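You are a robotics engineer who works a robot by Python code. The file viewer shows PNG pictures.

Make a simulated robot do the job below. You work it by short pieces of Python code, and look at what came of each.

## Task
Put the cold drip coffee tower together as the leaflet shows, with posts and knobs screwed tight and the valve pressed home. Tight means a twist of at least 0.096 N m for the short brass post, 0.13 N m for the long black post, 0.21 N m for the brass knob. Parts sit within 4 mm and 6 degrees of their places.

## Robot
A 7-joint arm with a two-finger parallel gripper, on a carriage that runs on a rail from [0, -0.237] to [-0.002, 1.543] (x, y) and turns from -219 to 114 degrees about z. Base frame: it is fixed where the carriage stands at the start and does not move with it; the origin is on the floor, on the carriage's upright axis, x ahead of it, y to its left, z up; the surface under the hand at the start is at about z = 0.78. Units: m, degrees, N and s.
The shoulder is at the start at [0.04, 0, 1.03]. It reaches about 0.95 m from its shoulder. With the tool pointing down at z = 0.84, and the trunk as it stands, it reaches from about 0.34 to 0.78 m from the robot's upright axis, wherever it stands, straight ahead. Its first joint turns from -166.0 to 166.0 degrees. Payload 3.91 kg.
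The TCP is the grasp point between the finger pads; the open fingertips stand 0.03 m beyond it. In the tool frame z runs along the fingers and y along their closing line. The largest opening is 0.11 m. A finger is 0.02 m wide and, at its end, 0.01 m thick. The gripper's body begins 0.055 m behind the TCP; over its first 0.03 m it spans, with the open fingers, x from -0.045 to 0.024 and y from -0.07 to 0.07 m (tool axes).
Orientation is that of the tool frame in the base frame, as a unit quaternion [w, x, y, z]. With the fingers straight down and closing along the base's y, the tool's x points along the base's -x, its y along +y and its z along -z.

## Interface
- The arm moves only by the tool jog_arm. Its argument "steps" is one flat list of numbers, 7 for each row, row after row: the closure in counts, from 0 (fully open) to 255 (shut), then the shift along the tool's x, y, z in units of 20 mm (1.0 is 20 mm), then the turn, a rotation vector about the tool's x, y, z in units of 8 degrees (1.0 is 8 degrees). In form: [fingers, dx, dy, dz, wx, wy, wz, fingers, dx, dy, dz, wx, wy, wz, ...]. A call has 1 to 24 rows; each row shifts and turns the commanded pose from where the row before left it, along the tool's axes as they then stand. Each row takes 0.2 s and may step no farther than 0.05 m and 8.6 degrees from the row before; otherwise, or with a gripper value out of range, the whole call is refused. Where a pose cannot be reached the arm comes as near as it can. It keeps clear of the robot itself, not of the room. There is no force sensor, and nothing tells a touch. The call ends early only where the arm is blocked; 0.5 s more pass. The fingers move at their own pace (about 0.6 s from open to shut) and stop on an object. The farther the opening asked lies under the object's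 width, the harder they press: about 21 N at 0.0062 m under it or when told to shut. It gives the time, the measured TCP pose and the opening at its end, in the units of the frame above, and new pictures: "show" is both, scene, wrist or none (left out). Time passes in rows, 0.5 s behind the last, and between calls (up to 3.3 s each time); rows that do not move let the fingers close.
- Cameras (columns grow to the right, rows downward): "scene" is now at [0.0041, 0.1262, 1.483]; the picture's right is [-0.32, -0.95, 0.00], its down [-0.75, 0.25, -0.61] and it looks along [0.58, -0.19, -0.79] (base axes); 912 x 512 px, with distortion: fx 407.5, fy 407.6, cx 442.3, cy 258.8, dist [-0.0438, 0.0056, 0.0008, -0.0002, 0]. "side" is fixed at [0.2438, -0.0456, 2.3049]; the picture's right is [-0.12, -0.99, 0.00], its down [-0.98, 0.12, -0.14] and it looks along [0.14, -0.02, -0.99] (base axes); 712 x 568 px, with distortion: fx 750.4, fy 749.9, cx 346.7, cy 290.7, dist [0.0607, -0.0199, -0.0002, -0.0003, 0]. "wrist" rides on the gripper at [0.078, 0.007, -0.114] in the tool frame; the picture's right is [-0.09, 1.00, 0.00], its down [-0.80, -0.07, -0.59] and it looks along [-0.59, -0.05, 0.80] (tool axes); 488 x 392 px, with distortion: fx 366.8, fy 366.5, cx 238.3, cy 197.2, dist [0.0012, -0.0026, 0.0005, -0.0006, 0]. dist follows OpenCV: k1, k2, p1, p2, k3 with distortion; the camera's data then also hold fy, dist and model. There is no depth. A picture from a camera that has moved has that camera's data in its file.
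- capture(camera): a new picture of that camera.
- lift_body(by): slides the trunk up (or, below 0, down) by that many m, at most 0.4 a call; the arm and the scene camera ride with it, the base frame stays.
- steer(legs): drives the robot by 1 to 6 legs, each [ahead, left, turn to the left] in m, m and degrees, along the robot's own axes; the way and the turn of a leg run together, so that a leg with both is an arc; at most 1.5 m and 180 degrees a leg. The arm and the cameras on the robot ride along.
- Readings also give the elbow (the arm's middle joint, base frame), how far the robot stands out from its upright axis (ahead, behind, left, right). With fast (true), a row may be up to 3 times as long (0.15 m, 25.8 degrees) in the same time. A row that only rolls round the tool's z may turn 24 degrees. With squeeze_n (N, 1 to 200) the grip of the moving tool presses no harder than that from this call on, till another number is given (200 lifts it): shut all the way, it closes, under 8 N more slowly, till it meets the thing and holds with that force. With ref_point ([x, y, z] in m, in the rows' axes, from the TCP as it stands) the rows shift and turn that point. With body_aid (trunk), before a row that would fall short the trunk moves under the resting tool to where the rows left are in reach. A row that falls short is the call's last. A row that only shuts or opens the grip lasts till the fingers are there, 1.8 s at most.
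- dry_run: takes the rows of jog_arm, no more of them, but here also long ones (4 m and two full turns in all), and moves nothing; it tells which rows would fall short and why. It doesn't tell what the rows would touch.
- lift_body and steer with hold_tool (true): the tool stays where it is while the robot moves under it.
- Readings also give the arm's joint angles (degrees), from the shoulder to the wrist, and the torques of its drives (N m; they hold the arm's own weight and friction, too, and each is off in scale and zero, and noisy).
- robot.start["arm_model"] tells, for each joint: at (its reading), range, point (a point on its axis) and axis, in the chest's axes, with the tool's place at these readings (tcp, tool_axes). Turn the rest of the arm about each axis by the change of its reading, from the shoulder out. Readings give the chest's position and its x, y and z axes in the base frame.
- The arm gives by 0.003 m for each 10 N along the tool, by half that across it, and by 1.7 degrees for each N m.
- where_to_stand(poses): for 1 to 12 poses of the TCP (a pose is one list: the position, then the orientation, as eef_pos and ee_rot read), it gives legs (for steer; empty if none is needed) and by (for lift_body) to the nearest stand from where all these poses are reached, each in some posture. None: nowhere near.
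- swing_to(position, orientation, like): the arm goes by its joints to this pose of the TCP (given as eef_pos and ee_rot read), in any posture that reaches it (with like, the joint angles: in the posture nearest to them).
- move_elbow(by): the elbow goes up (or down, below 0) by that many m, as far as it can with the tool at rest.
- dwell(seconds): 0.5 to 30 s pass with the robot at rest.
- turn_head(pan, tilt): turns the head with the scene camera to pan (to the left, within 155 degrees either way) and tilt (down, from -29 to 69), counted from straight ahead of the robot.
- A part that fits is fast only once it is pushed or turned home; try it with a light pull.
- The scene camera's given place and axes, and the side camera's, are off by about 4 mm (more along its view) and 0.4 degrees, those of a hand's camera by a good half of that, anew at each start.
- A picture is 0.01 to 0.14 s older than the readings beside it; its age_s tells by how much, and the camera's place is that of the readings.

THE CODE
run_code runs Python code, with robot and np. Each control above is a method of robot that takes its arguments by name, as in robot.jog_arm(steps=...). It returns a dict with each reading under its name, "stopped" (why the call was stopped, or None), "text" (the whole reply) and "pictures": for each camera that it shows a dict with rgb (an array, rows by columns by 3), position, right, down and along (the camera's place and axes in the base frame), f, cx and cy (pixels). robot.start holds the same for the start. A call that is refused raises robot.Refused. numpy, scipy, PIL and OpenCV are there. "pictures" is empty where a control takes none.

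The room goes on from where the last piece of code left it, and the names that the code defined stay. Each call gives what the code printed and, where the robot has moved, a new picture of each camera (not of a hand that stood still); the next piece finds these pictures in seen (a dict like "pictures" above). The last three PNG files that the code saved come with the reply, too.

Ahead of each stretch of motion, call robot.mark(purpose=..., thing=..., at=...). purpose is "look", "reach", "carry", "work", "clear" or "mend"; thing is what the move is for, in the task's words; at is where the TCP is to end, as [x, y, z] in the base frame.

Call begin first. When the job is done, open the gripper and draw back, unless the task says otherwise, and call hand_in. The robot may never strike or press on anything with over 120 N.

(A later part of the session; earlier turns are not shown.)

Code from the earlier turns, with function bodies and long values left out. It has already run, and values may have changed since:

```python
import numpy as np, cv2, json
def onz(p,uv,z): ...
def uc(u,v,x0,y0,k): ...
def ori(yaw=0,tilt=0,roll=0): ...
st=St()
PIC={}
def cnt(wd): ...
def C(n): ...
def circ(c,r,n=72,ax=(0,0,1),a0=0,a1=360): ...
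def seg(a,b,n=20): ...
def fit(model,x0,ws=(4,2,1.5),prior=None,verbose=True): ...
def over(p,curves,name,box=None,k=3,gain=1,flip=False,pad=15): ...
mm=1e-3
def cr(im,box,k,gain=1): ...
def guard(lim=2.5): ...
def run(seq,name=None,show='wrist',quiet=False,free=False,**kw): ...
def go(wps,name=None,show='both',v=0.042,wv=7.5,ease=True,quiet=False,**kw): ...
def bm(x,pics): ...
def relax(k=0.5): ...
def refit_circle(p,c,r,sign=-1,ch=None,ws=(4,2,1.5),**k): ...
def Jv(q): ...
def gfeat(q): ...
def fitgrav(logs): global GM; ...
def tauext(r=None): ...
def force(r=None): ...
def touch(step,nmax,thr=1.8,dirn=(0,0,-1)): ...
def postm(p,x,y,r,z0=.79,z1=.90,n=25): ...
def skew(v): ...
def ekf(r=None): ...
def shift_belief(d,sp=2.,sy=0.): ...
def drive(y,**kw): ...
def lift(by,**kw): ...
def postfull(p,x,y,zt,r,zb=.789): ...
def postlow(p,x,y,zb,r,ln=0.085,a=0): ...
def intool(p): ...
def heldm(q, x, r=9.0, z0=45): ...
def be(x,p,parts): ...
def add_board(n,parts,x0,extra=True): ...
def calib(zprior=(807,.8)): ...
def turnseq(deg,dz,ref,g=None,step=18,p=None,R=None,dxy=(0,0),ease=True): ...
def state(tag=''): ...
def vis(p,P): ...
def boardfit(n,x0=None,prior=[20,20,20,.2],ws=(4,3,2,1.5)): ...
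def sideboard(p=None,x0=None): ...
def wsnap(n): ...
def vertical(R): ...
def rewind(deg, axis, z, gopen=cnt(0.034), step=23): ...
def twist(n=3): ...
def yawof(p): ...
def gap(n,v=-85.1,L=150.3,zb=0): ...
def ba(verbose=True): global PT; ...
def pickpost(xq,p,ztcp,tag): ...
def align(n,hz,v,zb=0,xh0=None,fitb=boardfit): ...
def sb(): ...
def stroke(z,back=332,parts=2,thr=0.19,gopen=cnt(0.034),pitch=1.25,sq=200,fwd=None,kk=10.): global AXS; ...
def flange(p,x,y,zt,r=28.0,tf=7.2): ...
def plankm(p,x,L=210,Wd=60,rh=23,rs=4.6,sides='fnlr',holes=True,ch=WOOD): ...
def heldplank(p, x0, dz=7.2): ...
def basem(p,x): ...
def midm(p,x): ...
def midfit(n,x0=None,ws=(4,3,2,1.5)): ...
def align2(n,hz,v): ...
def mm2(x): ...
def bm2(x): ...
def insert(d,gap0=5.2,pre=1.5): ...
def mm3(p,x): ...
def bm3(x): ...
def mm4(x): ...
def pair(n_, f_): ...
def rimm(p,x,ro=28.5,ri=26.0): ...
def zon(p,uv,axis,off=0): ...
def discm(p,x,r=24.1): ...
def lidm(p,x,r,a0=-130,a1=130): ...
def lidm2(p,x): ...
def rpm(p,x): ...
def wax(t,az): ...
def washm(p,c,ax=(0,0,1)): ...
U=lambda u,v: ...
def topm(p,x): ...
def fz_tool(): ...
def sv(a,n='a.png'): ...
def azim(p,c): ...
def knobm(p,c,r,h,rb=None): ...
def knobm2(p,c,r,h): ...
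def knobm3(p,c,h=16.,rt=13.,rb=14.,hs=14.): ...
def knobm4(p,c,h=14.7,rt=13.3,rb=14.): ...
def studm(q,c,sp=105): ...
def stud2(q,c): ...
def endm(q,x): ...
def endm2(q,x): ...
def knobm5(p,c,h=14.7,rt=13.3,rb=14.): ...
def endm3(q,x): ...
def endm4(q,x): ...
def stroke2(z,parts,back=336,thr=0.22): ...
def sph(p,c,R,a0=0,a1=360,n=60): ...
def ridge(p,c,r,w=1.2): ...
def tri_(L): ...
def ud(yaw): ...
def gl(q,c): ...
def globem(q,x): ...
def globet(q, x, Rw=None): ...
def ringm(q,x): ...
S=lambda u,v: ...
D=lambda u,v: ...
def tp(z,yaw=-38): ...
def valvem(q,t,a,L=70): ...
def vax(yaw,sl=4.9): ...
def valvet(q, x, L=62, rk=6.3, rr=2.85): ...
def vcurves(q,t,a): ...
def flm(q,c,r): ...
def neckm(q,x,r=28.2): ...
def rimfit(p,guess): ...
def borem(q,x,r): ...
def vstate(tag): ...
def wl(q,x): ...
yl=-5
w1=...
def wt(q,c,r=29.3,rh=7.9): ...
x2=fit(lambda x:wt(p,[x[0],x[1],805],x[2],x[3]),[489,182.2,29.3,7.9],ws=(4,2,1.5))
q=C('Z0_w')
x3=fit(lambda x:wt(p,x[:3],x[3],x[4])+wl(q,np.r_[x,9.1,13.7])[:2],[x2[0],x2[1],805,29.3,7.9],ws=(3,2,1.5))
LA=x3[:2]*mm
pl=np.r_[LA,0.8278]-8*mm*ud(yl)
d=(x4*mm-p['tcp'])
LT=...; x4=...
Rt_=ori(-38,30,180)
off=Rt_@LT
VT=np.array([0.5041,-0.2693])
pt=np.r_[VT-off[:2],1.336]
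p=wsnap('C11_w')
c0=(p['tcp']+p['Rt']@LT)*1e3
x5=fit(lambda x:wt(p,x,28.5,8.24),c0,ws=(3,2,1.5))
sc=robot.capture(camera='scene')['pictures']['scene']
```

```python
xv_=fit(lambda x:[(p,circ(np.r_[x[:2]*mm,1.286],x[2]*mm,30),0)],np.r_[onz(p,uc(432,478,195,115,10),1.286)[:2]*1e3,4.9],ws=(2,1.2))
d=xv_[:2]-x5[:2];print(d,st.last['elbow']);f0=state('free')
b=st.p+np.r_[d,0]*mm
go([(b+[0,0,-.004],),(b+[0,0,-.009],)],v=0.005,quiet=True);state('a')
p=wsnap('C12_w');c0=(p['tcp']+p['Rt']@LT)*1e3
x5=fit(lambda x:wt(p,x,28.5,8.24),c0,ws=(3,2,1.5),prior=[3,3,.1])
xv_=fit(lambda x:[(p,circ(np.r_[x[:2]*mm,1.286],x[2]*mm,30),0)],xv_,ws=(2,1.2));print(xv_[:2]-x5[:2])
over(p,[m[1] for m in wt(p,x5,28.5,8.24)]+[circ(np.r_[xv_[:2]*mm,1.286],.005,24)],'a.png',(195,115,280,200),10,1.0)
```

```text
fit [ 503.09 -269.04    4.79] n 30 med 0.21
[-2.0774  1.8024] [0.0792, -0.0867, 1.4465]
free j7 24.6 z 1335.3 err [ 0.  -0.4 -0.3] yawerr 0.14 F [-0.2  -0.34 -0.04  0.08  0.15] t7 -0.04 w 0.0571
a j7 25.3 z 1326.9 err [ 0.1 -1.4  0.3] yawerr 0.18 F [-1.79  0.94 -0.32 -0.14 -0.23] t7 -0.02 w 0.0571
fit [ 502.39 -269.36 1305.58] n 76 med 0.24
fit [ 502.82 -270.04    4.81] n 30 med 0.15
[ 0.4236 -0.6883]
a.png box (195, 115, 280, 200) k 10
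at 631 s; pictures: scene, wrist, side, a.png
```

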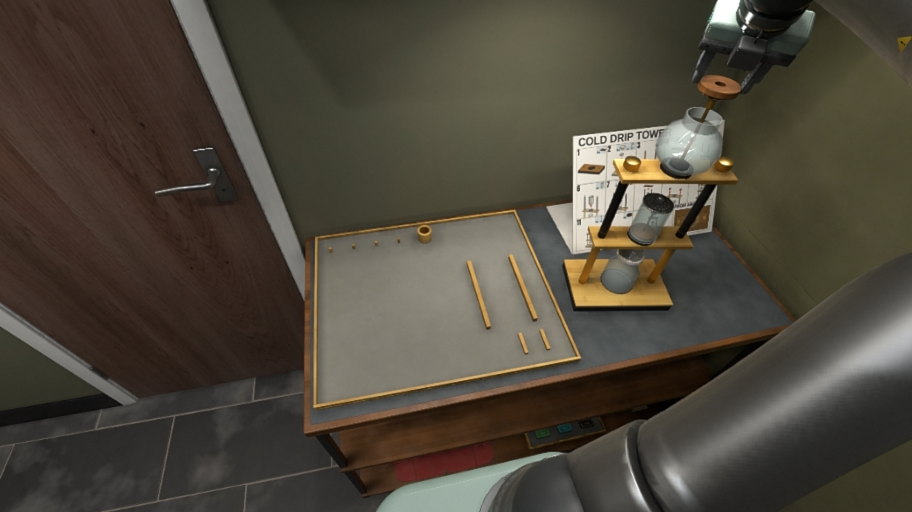

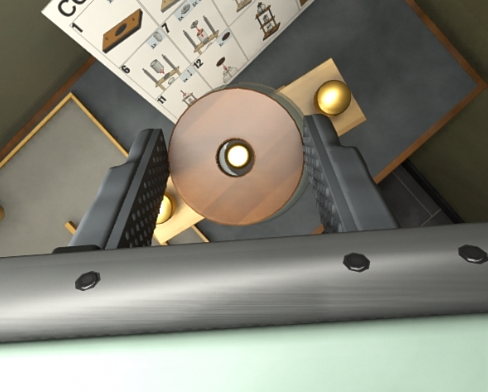

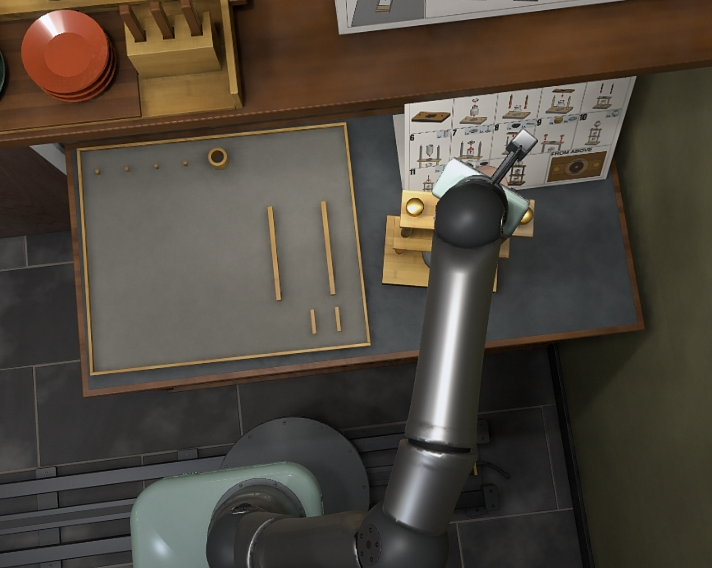

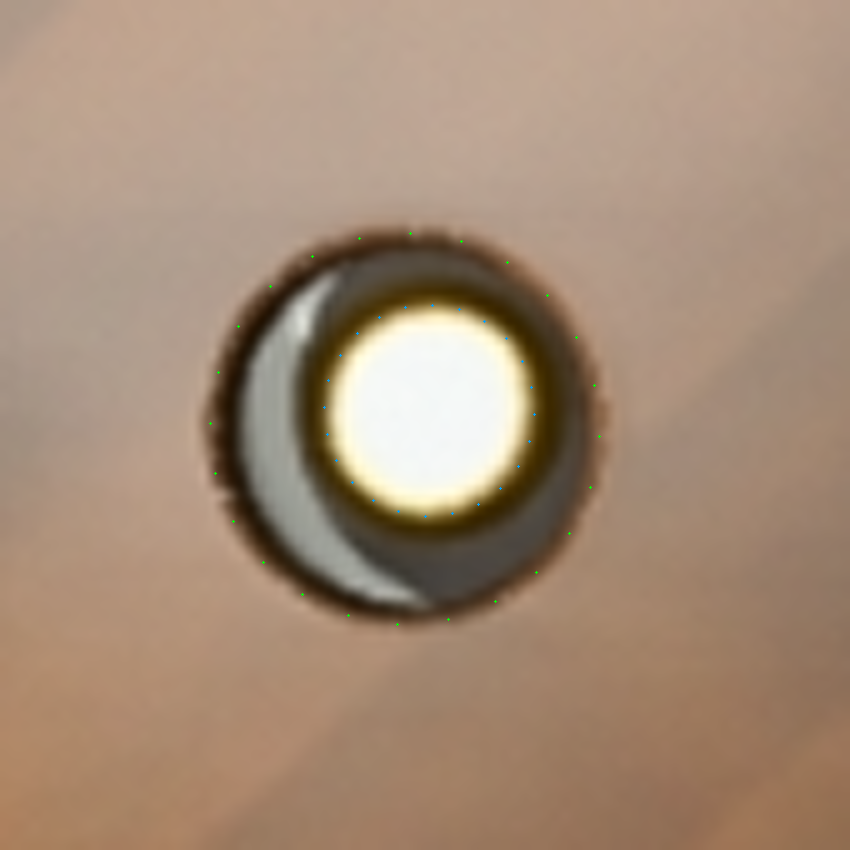

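```python
b=st.p+np.r_[0.65,-0.85,0]*mm
go([(np.r_[b[:2],1.318],)],v=0.005,quiet=True);f=state('knob')
assert f[2]<2
go([(np.r_[b[:2],1.291],None,None,0.012),(np.r_[b[:2],1.2845],None,None,0.004)],quiet=True);f=state('neck')
if f[2]<2: print(touch(1.4,5,thr=2.0))
p=wsnap('C13_w');c0=(p['tcp']+p['Rt']@LT)*1e3
x5=fit(lambda x:wt(p,x,28.5,8.24),c0,ws=(3,2,1.5));print(p['Rt'].T@(x5*mm-p['tcp'])*1e3,p['tcp'])
sc=robot.capture(camera='scene')['pictures']['scene'];sv(cr(sc,(660,75,750,165),10,1.2),'b.png')
```

```text
knob j7 25.8 z 1317.8 err [-0.1  0.5 -0.2] yawerr 0.11 F [-0.08 -0.31  0.5   0.24  0.16] t7 -0.1 w 0.0571
neck j7 28.0 z 1284.6 err [ 0.8 -0.4  0.1] yawerr 0.15 F [-1.32  0.03  0.08  0.16 -0.06] t7 -0.06 w 0.0571
  z cmd 1283.1 err [0.  0.8 0.8] F [-0.42  0.09  0.93  0.2   0.25  0.01]
  z cmd 1281.7 err [1.1 0.6 1.3] F [ 0.51 -0.89  3.24  0.26  0.25  0.11]
True
fit [ 504.25 -268.57 1263.85] n 74 med 0.19
[-3.5697  0.3246 20.1306] [ 0.4989 -0.264   1.2831]
at 634 s; pictures: scene, wrist, side, b.png
```

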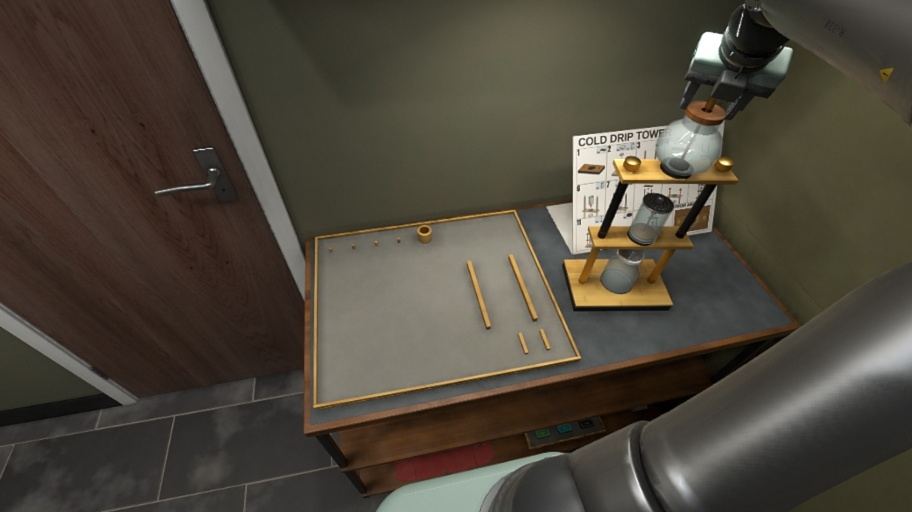

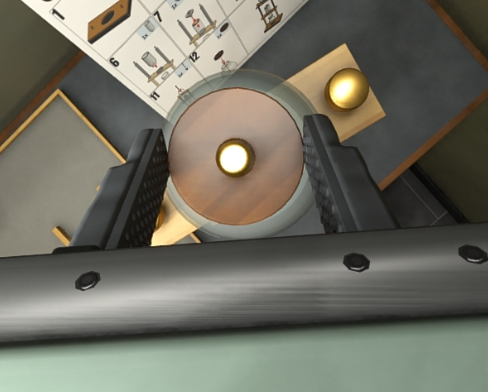

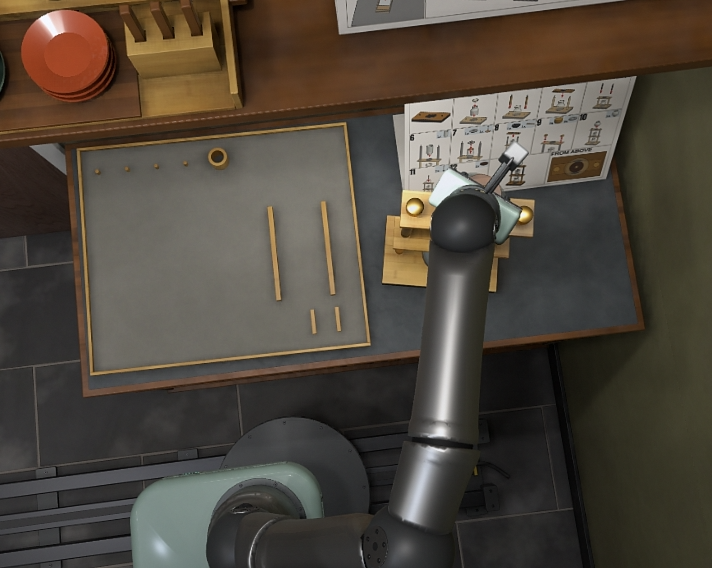

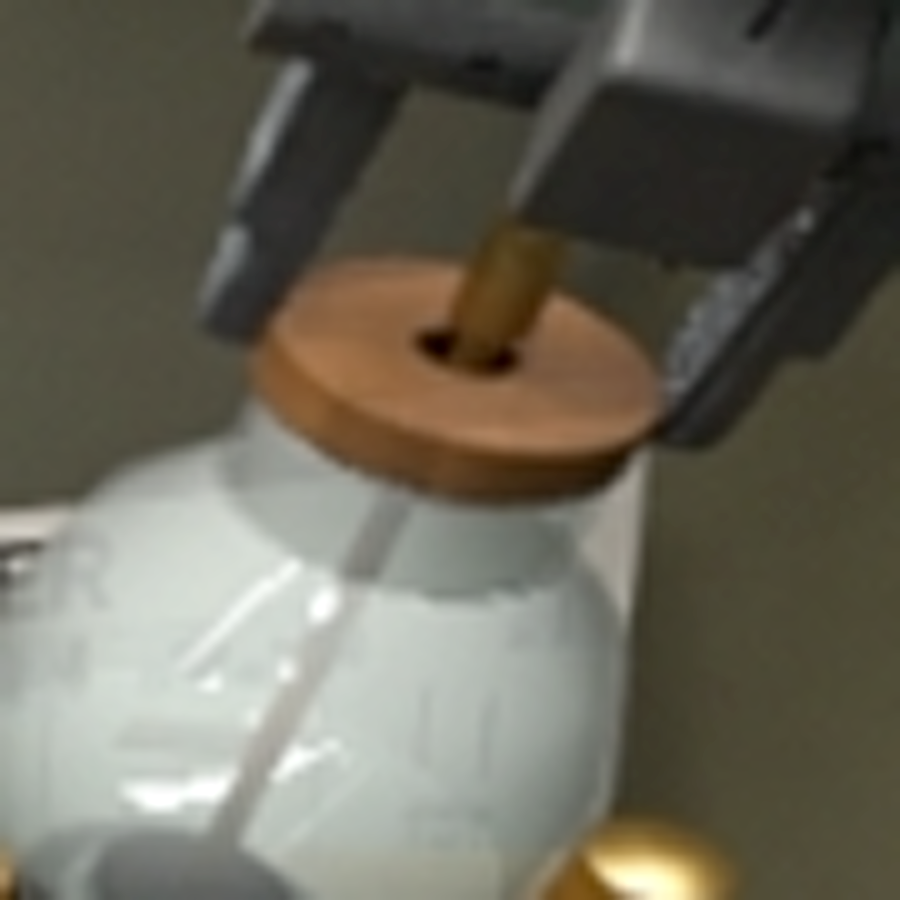

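```python
robot.mark(purpose='clear',thing='wooden lid',at=[0.40,-0.187,1.36])
run([(st.p+[0,0,.001],st.R,cnt(0.078))],quiet=True,squeeze_n=200)
go([(st.p+[0,0,.028]-ud(-38)*0.01,None,None,0.016)],quiet=True)
p=wsnap('C14_w');sv(cr(p,(140,60,340,250),5,1.1),'a.png')
go([(st.p+[0,0,.035]-ud(-38)*0.11,None,cnt(0.09),0.035)]);ekf()
sc=robot.capture(camera='scene')['pictures']['scene'];sd=robot.capture(camera='side')['pictures']['side']
PIC['E_s']=sc;PIC['E_d']=sd
sv(cr(sc,(550,80,760,320),4,1.1),'b.png');sv(cr(sd,(375,160,545,300),6,1.1),'c.png')
```

```text
t 637.7 pos [ 401.9 -191.3 1345.9] err [-0.8 -0.8  0.2] rot [ 0.1  -0.13 -0.28] w 0.0905 q [125.1, 26.4, 108.6, 97.7, 142.5, -63.8, 26.2] tau [-0.01, -5.07, 4.39, -8.67, -0.17, 0.51, -0.12]
at 638 s; pictures: scene, wrist, side, a.png, b.png, c.png
```

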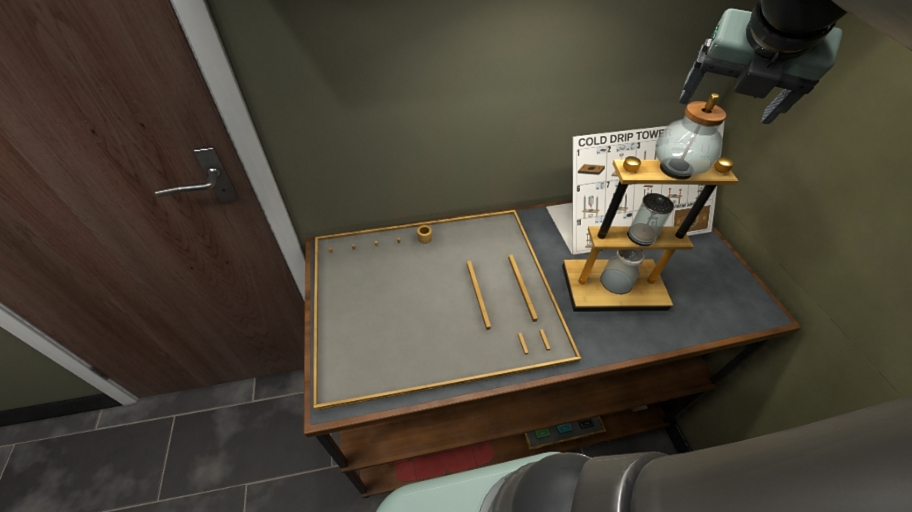

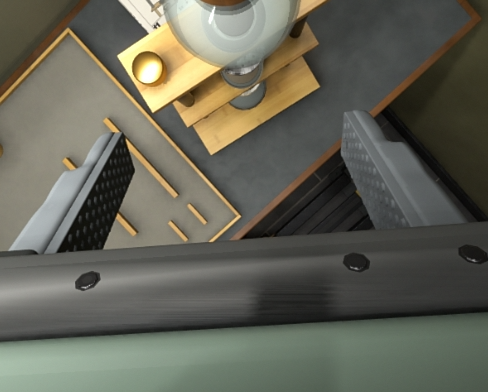

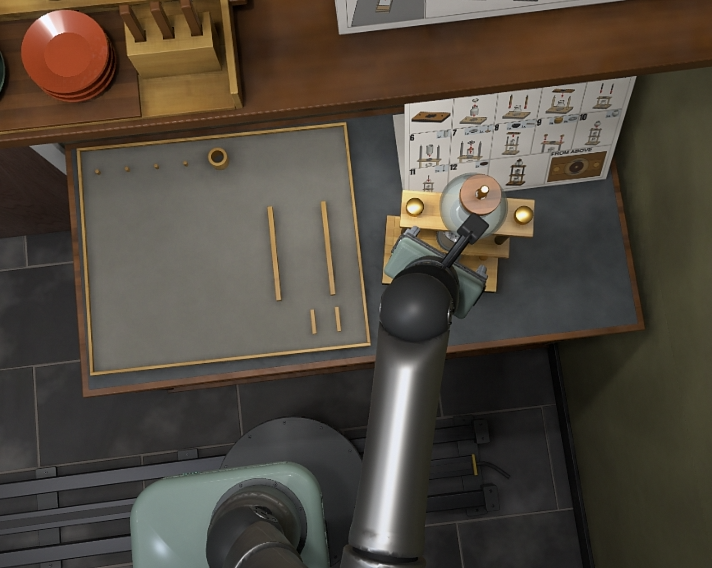

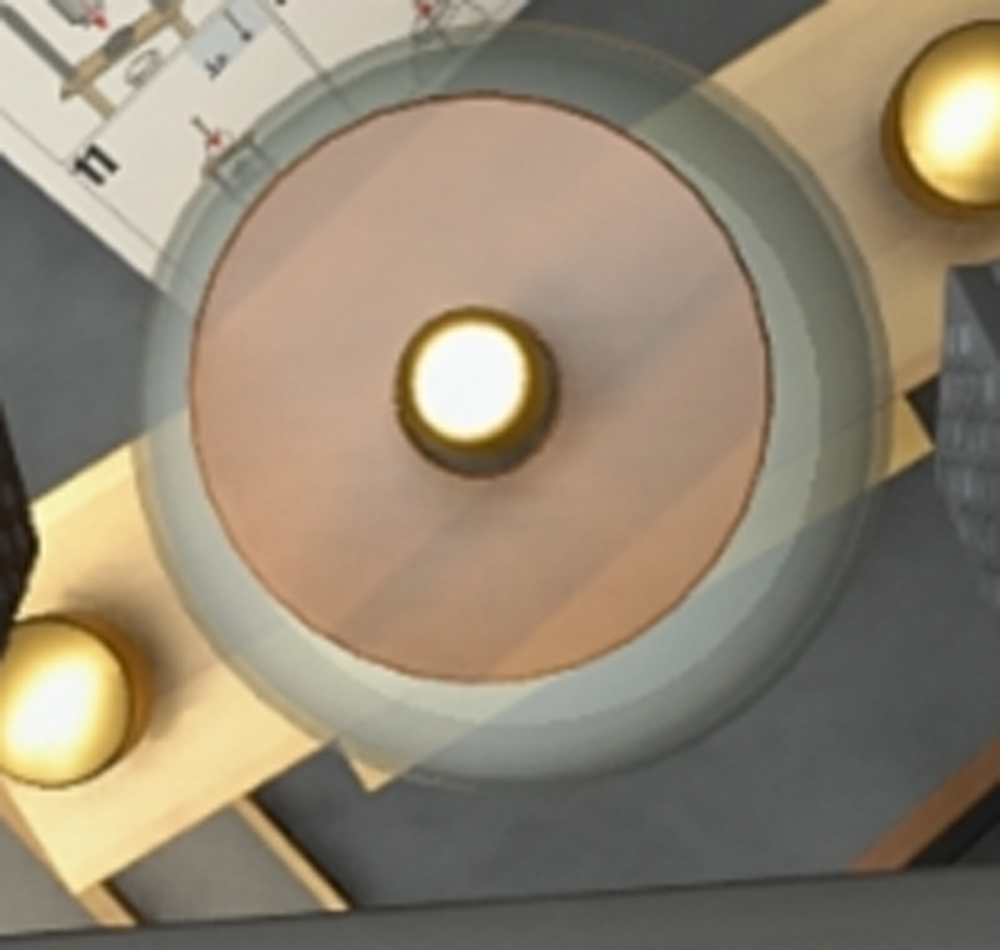

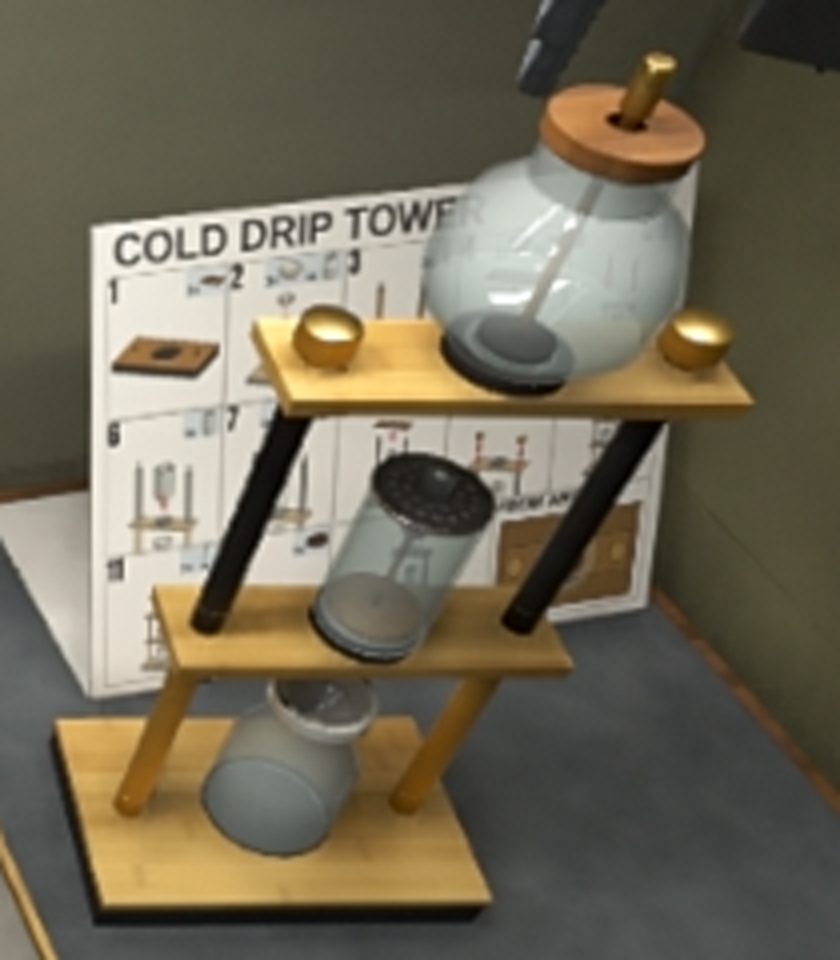

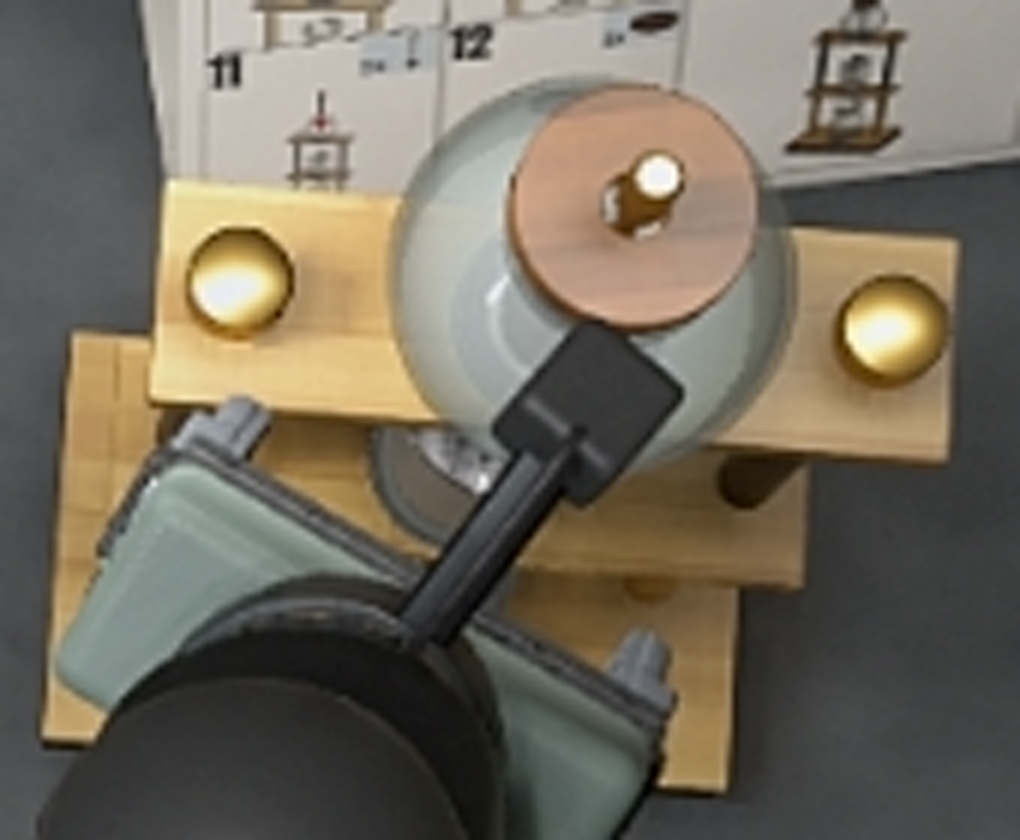

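```python
s_=C('E_s');q=C('C14_w')
x6=fit(lambda x:wt(q,[x[0],x[1],1260.5],28.6,8.24),[504,-269],ws=(3,2,1.5))
xs_=fit(lambda x:[(q,sph(q,np.r_[x[:2],1190.5],51.4,0,360,60),0)],[504.5,-269],ws=(3,2,1.5))
# lid tilt from the scene camera
def lidt(x):
    ax=np.array([np.radians(x[3]),np.radians(x[4]),1]);c=np.array(x[:3])*mm
    return [(s_,circ(c,.029,30,ax=ax,a0=-38-85,a1=-38-25),0),(s_,circ(c,.029,30,ax=ax,a0=-38+25,a1=-38+85),0),(s_,circ(c-ax*.009,.029,30,ax=ax,a0=142-70,a1=142+70),0),(q,circ(c,.0286,50,ax=ax),0)]
xl_=fit(lidt,[x6[0],x6[1],1260,0,0],ws=(2,1.2))
A=np.array([0.505,-0.269])
cur=[seg(np.r_[A,.807],np.r_[A,1.29],60)]+[m[1] for m in lidt(xl_)[:3]]+[circ(np.r_[A,1.066],.0285),circ(np.r_[A,.9745],.028),circ(np.r_[A,.808],.038)]
over(s_,cur,'a.png',(580,85,745,305),5,1.1)
o=C('Z0_w') if False else PIC['A8_s'];sv(np.hstack([cr(o,(585,185,700,305),6,1.1),cr(PIC['E_s'],(585,185,700,305),6,1.1)]),'b.png')
```

```text
fit [ 503.1  -268.62] n 67 med 0.45
fit [ 502.39 -269.35] n 45 med 0.27
fit [ 503.1  -267.92 1260.62   -2.31    0.77] n 129 med 0.2
a.png box (580, 85, 745, 305) k 5
at 638 s; pictures: a.png, b.png
```

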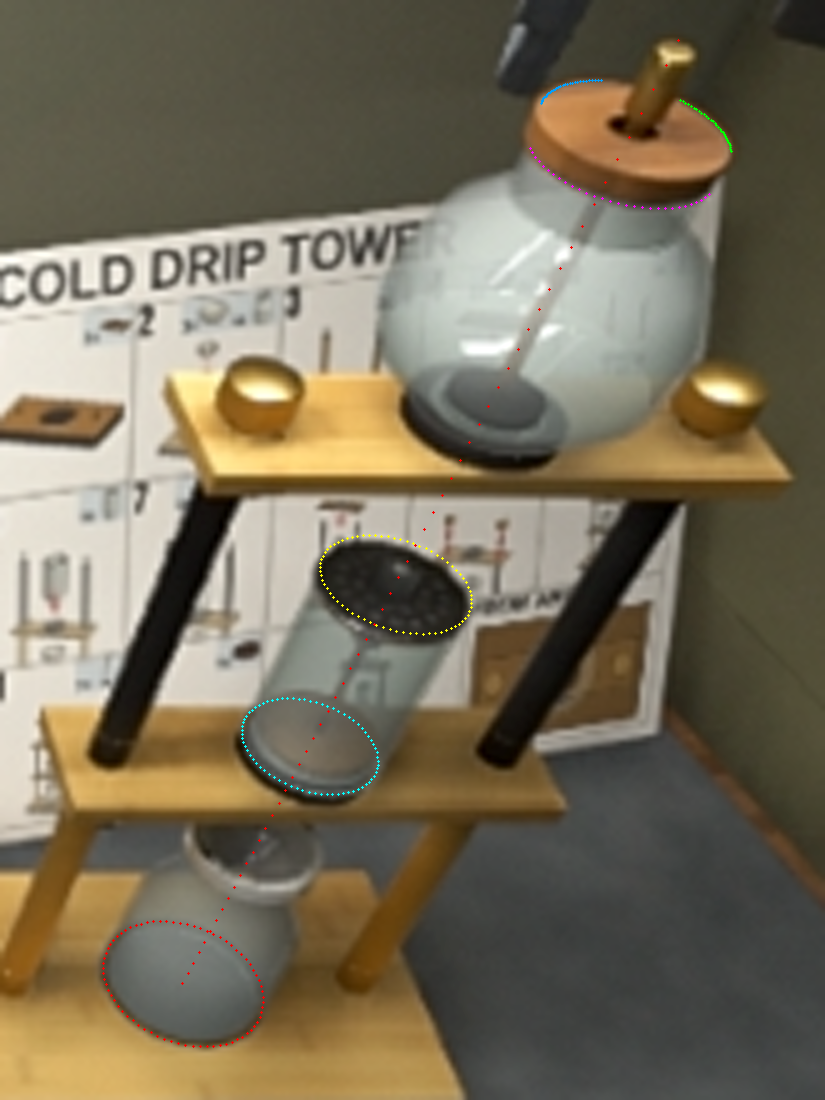

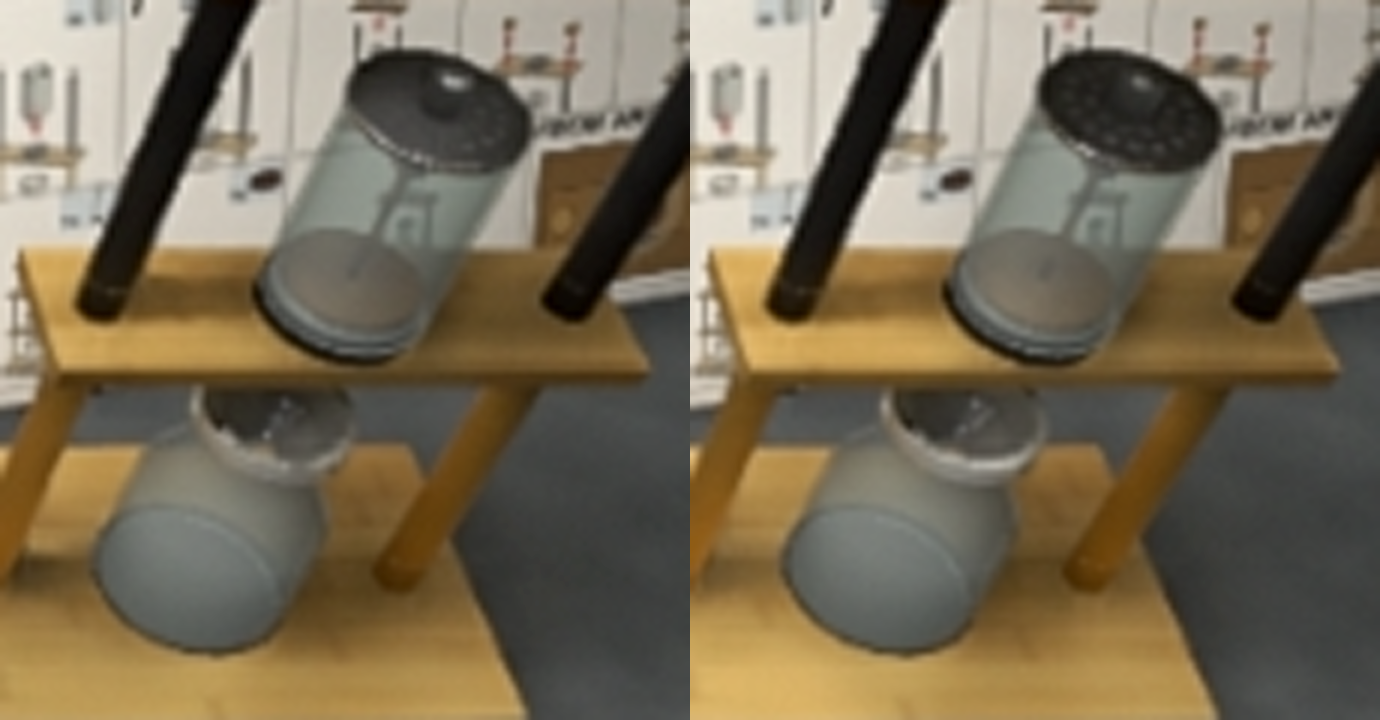

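Request:
hand_in()

```text
Handed in.
```

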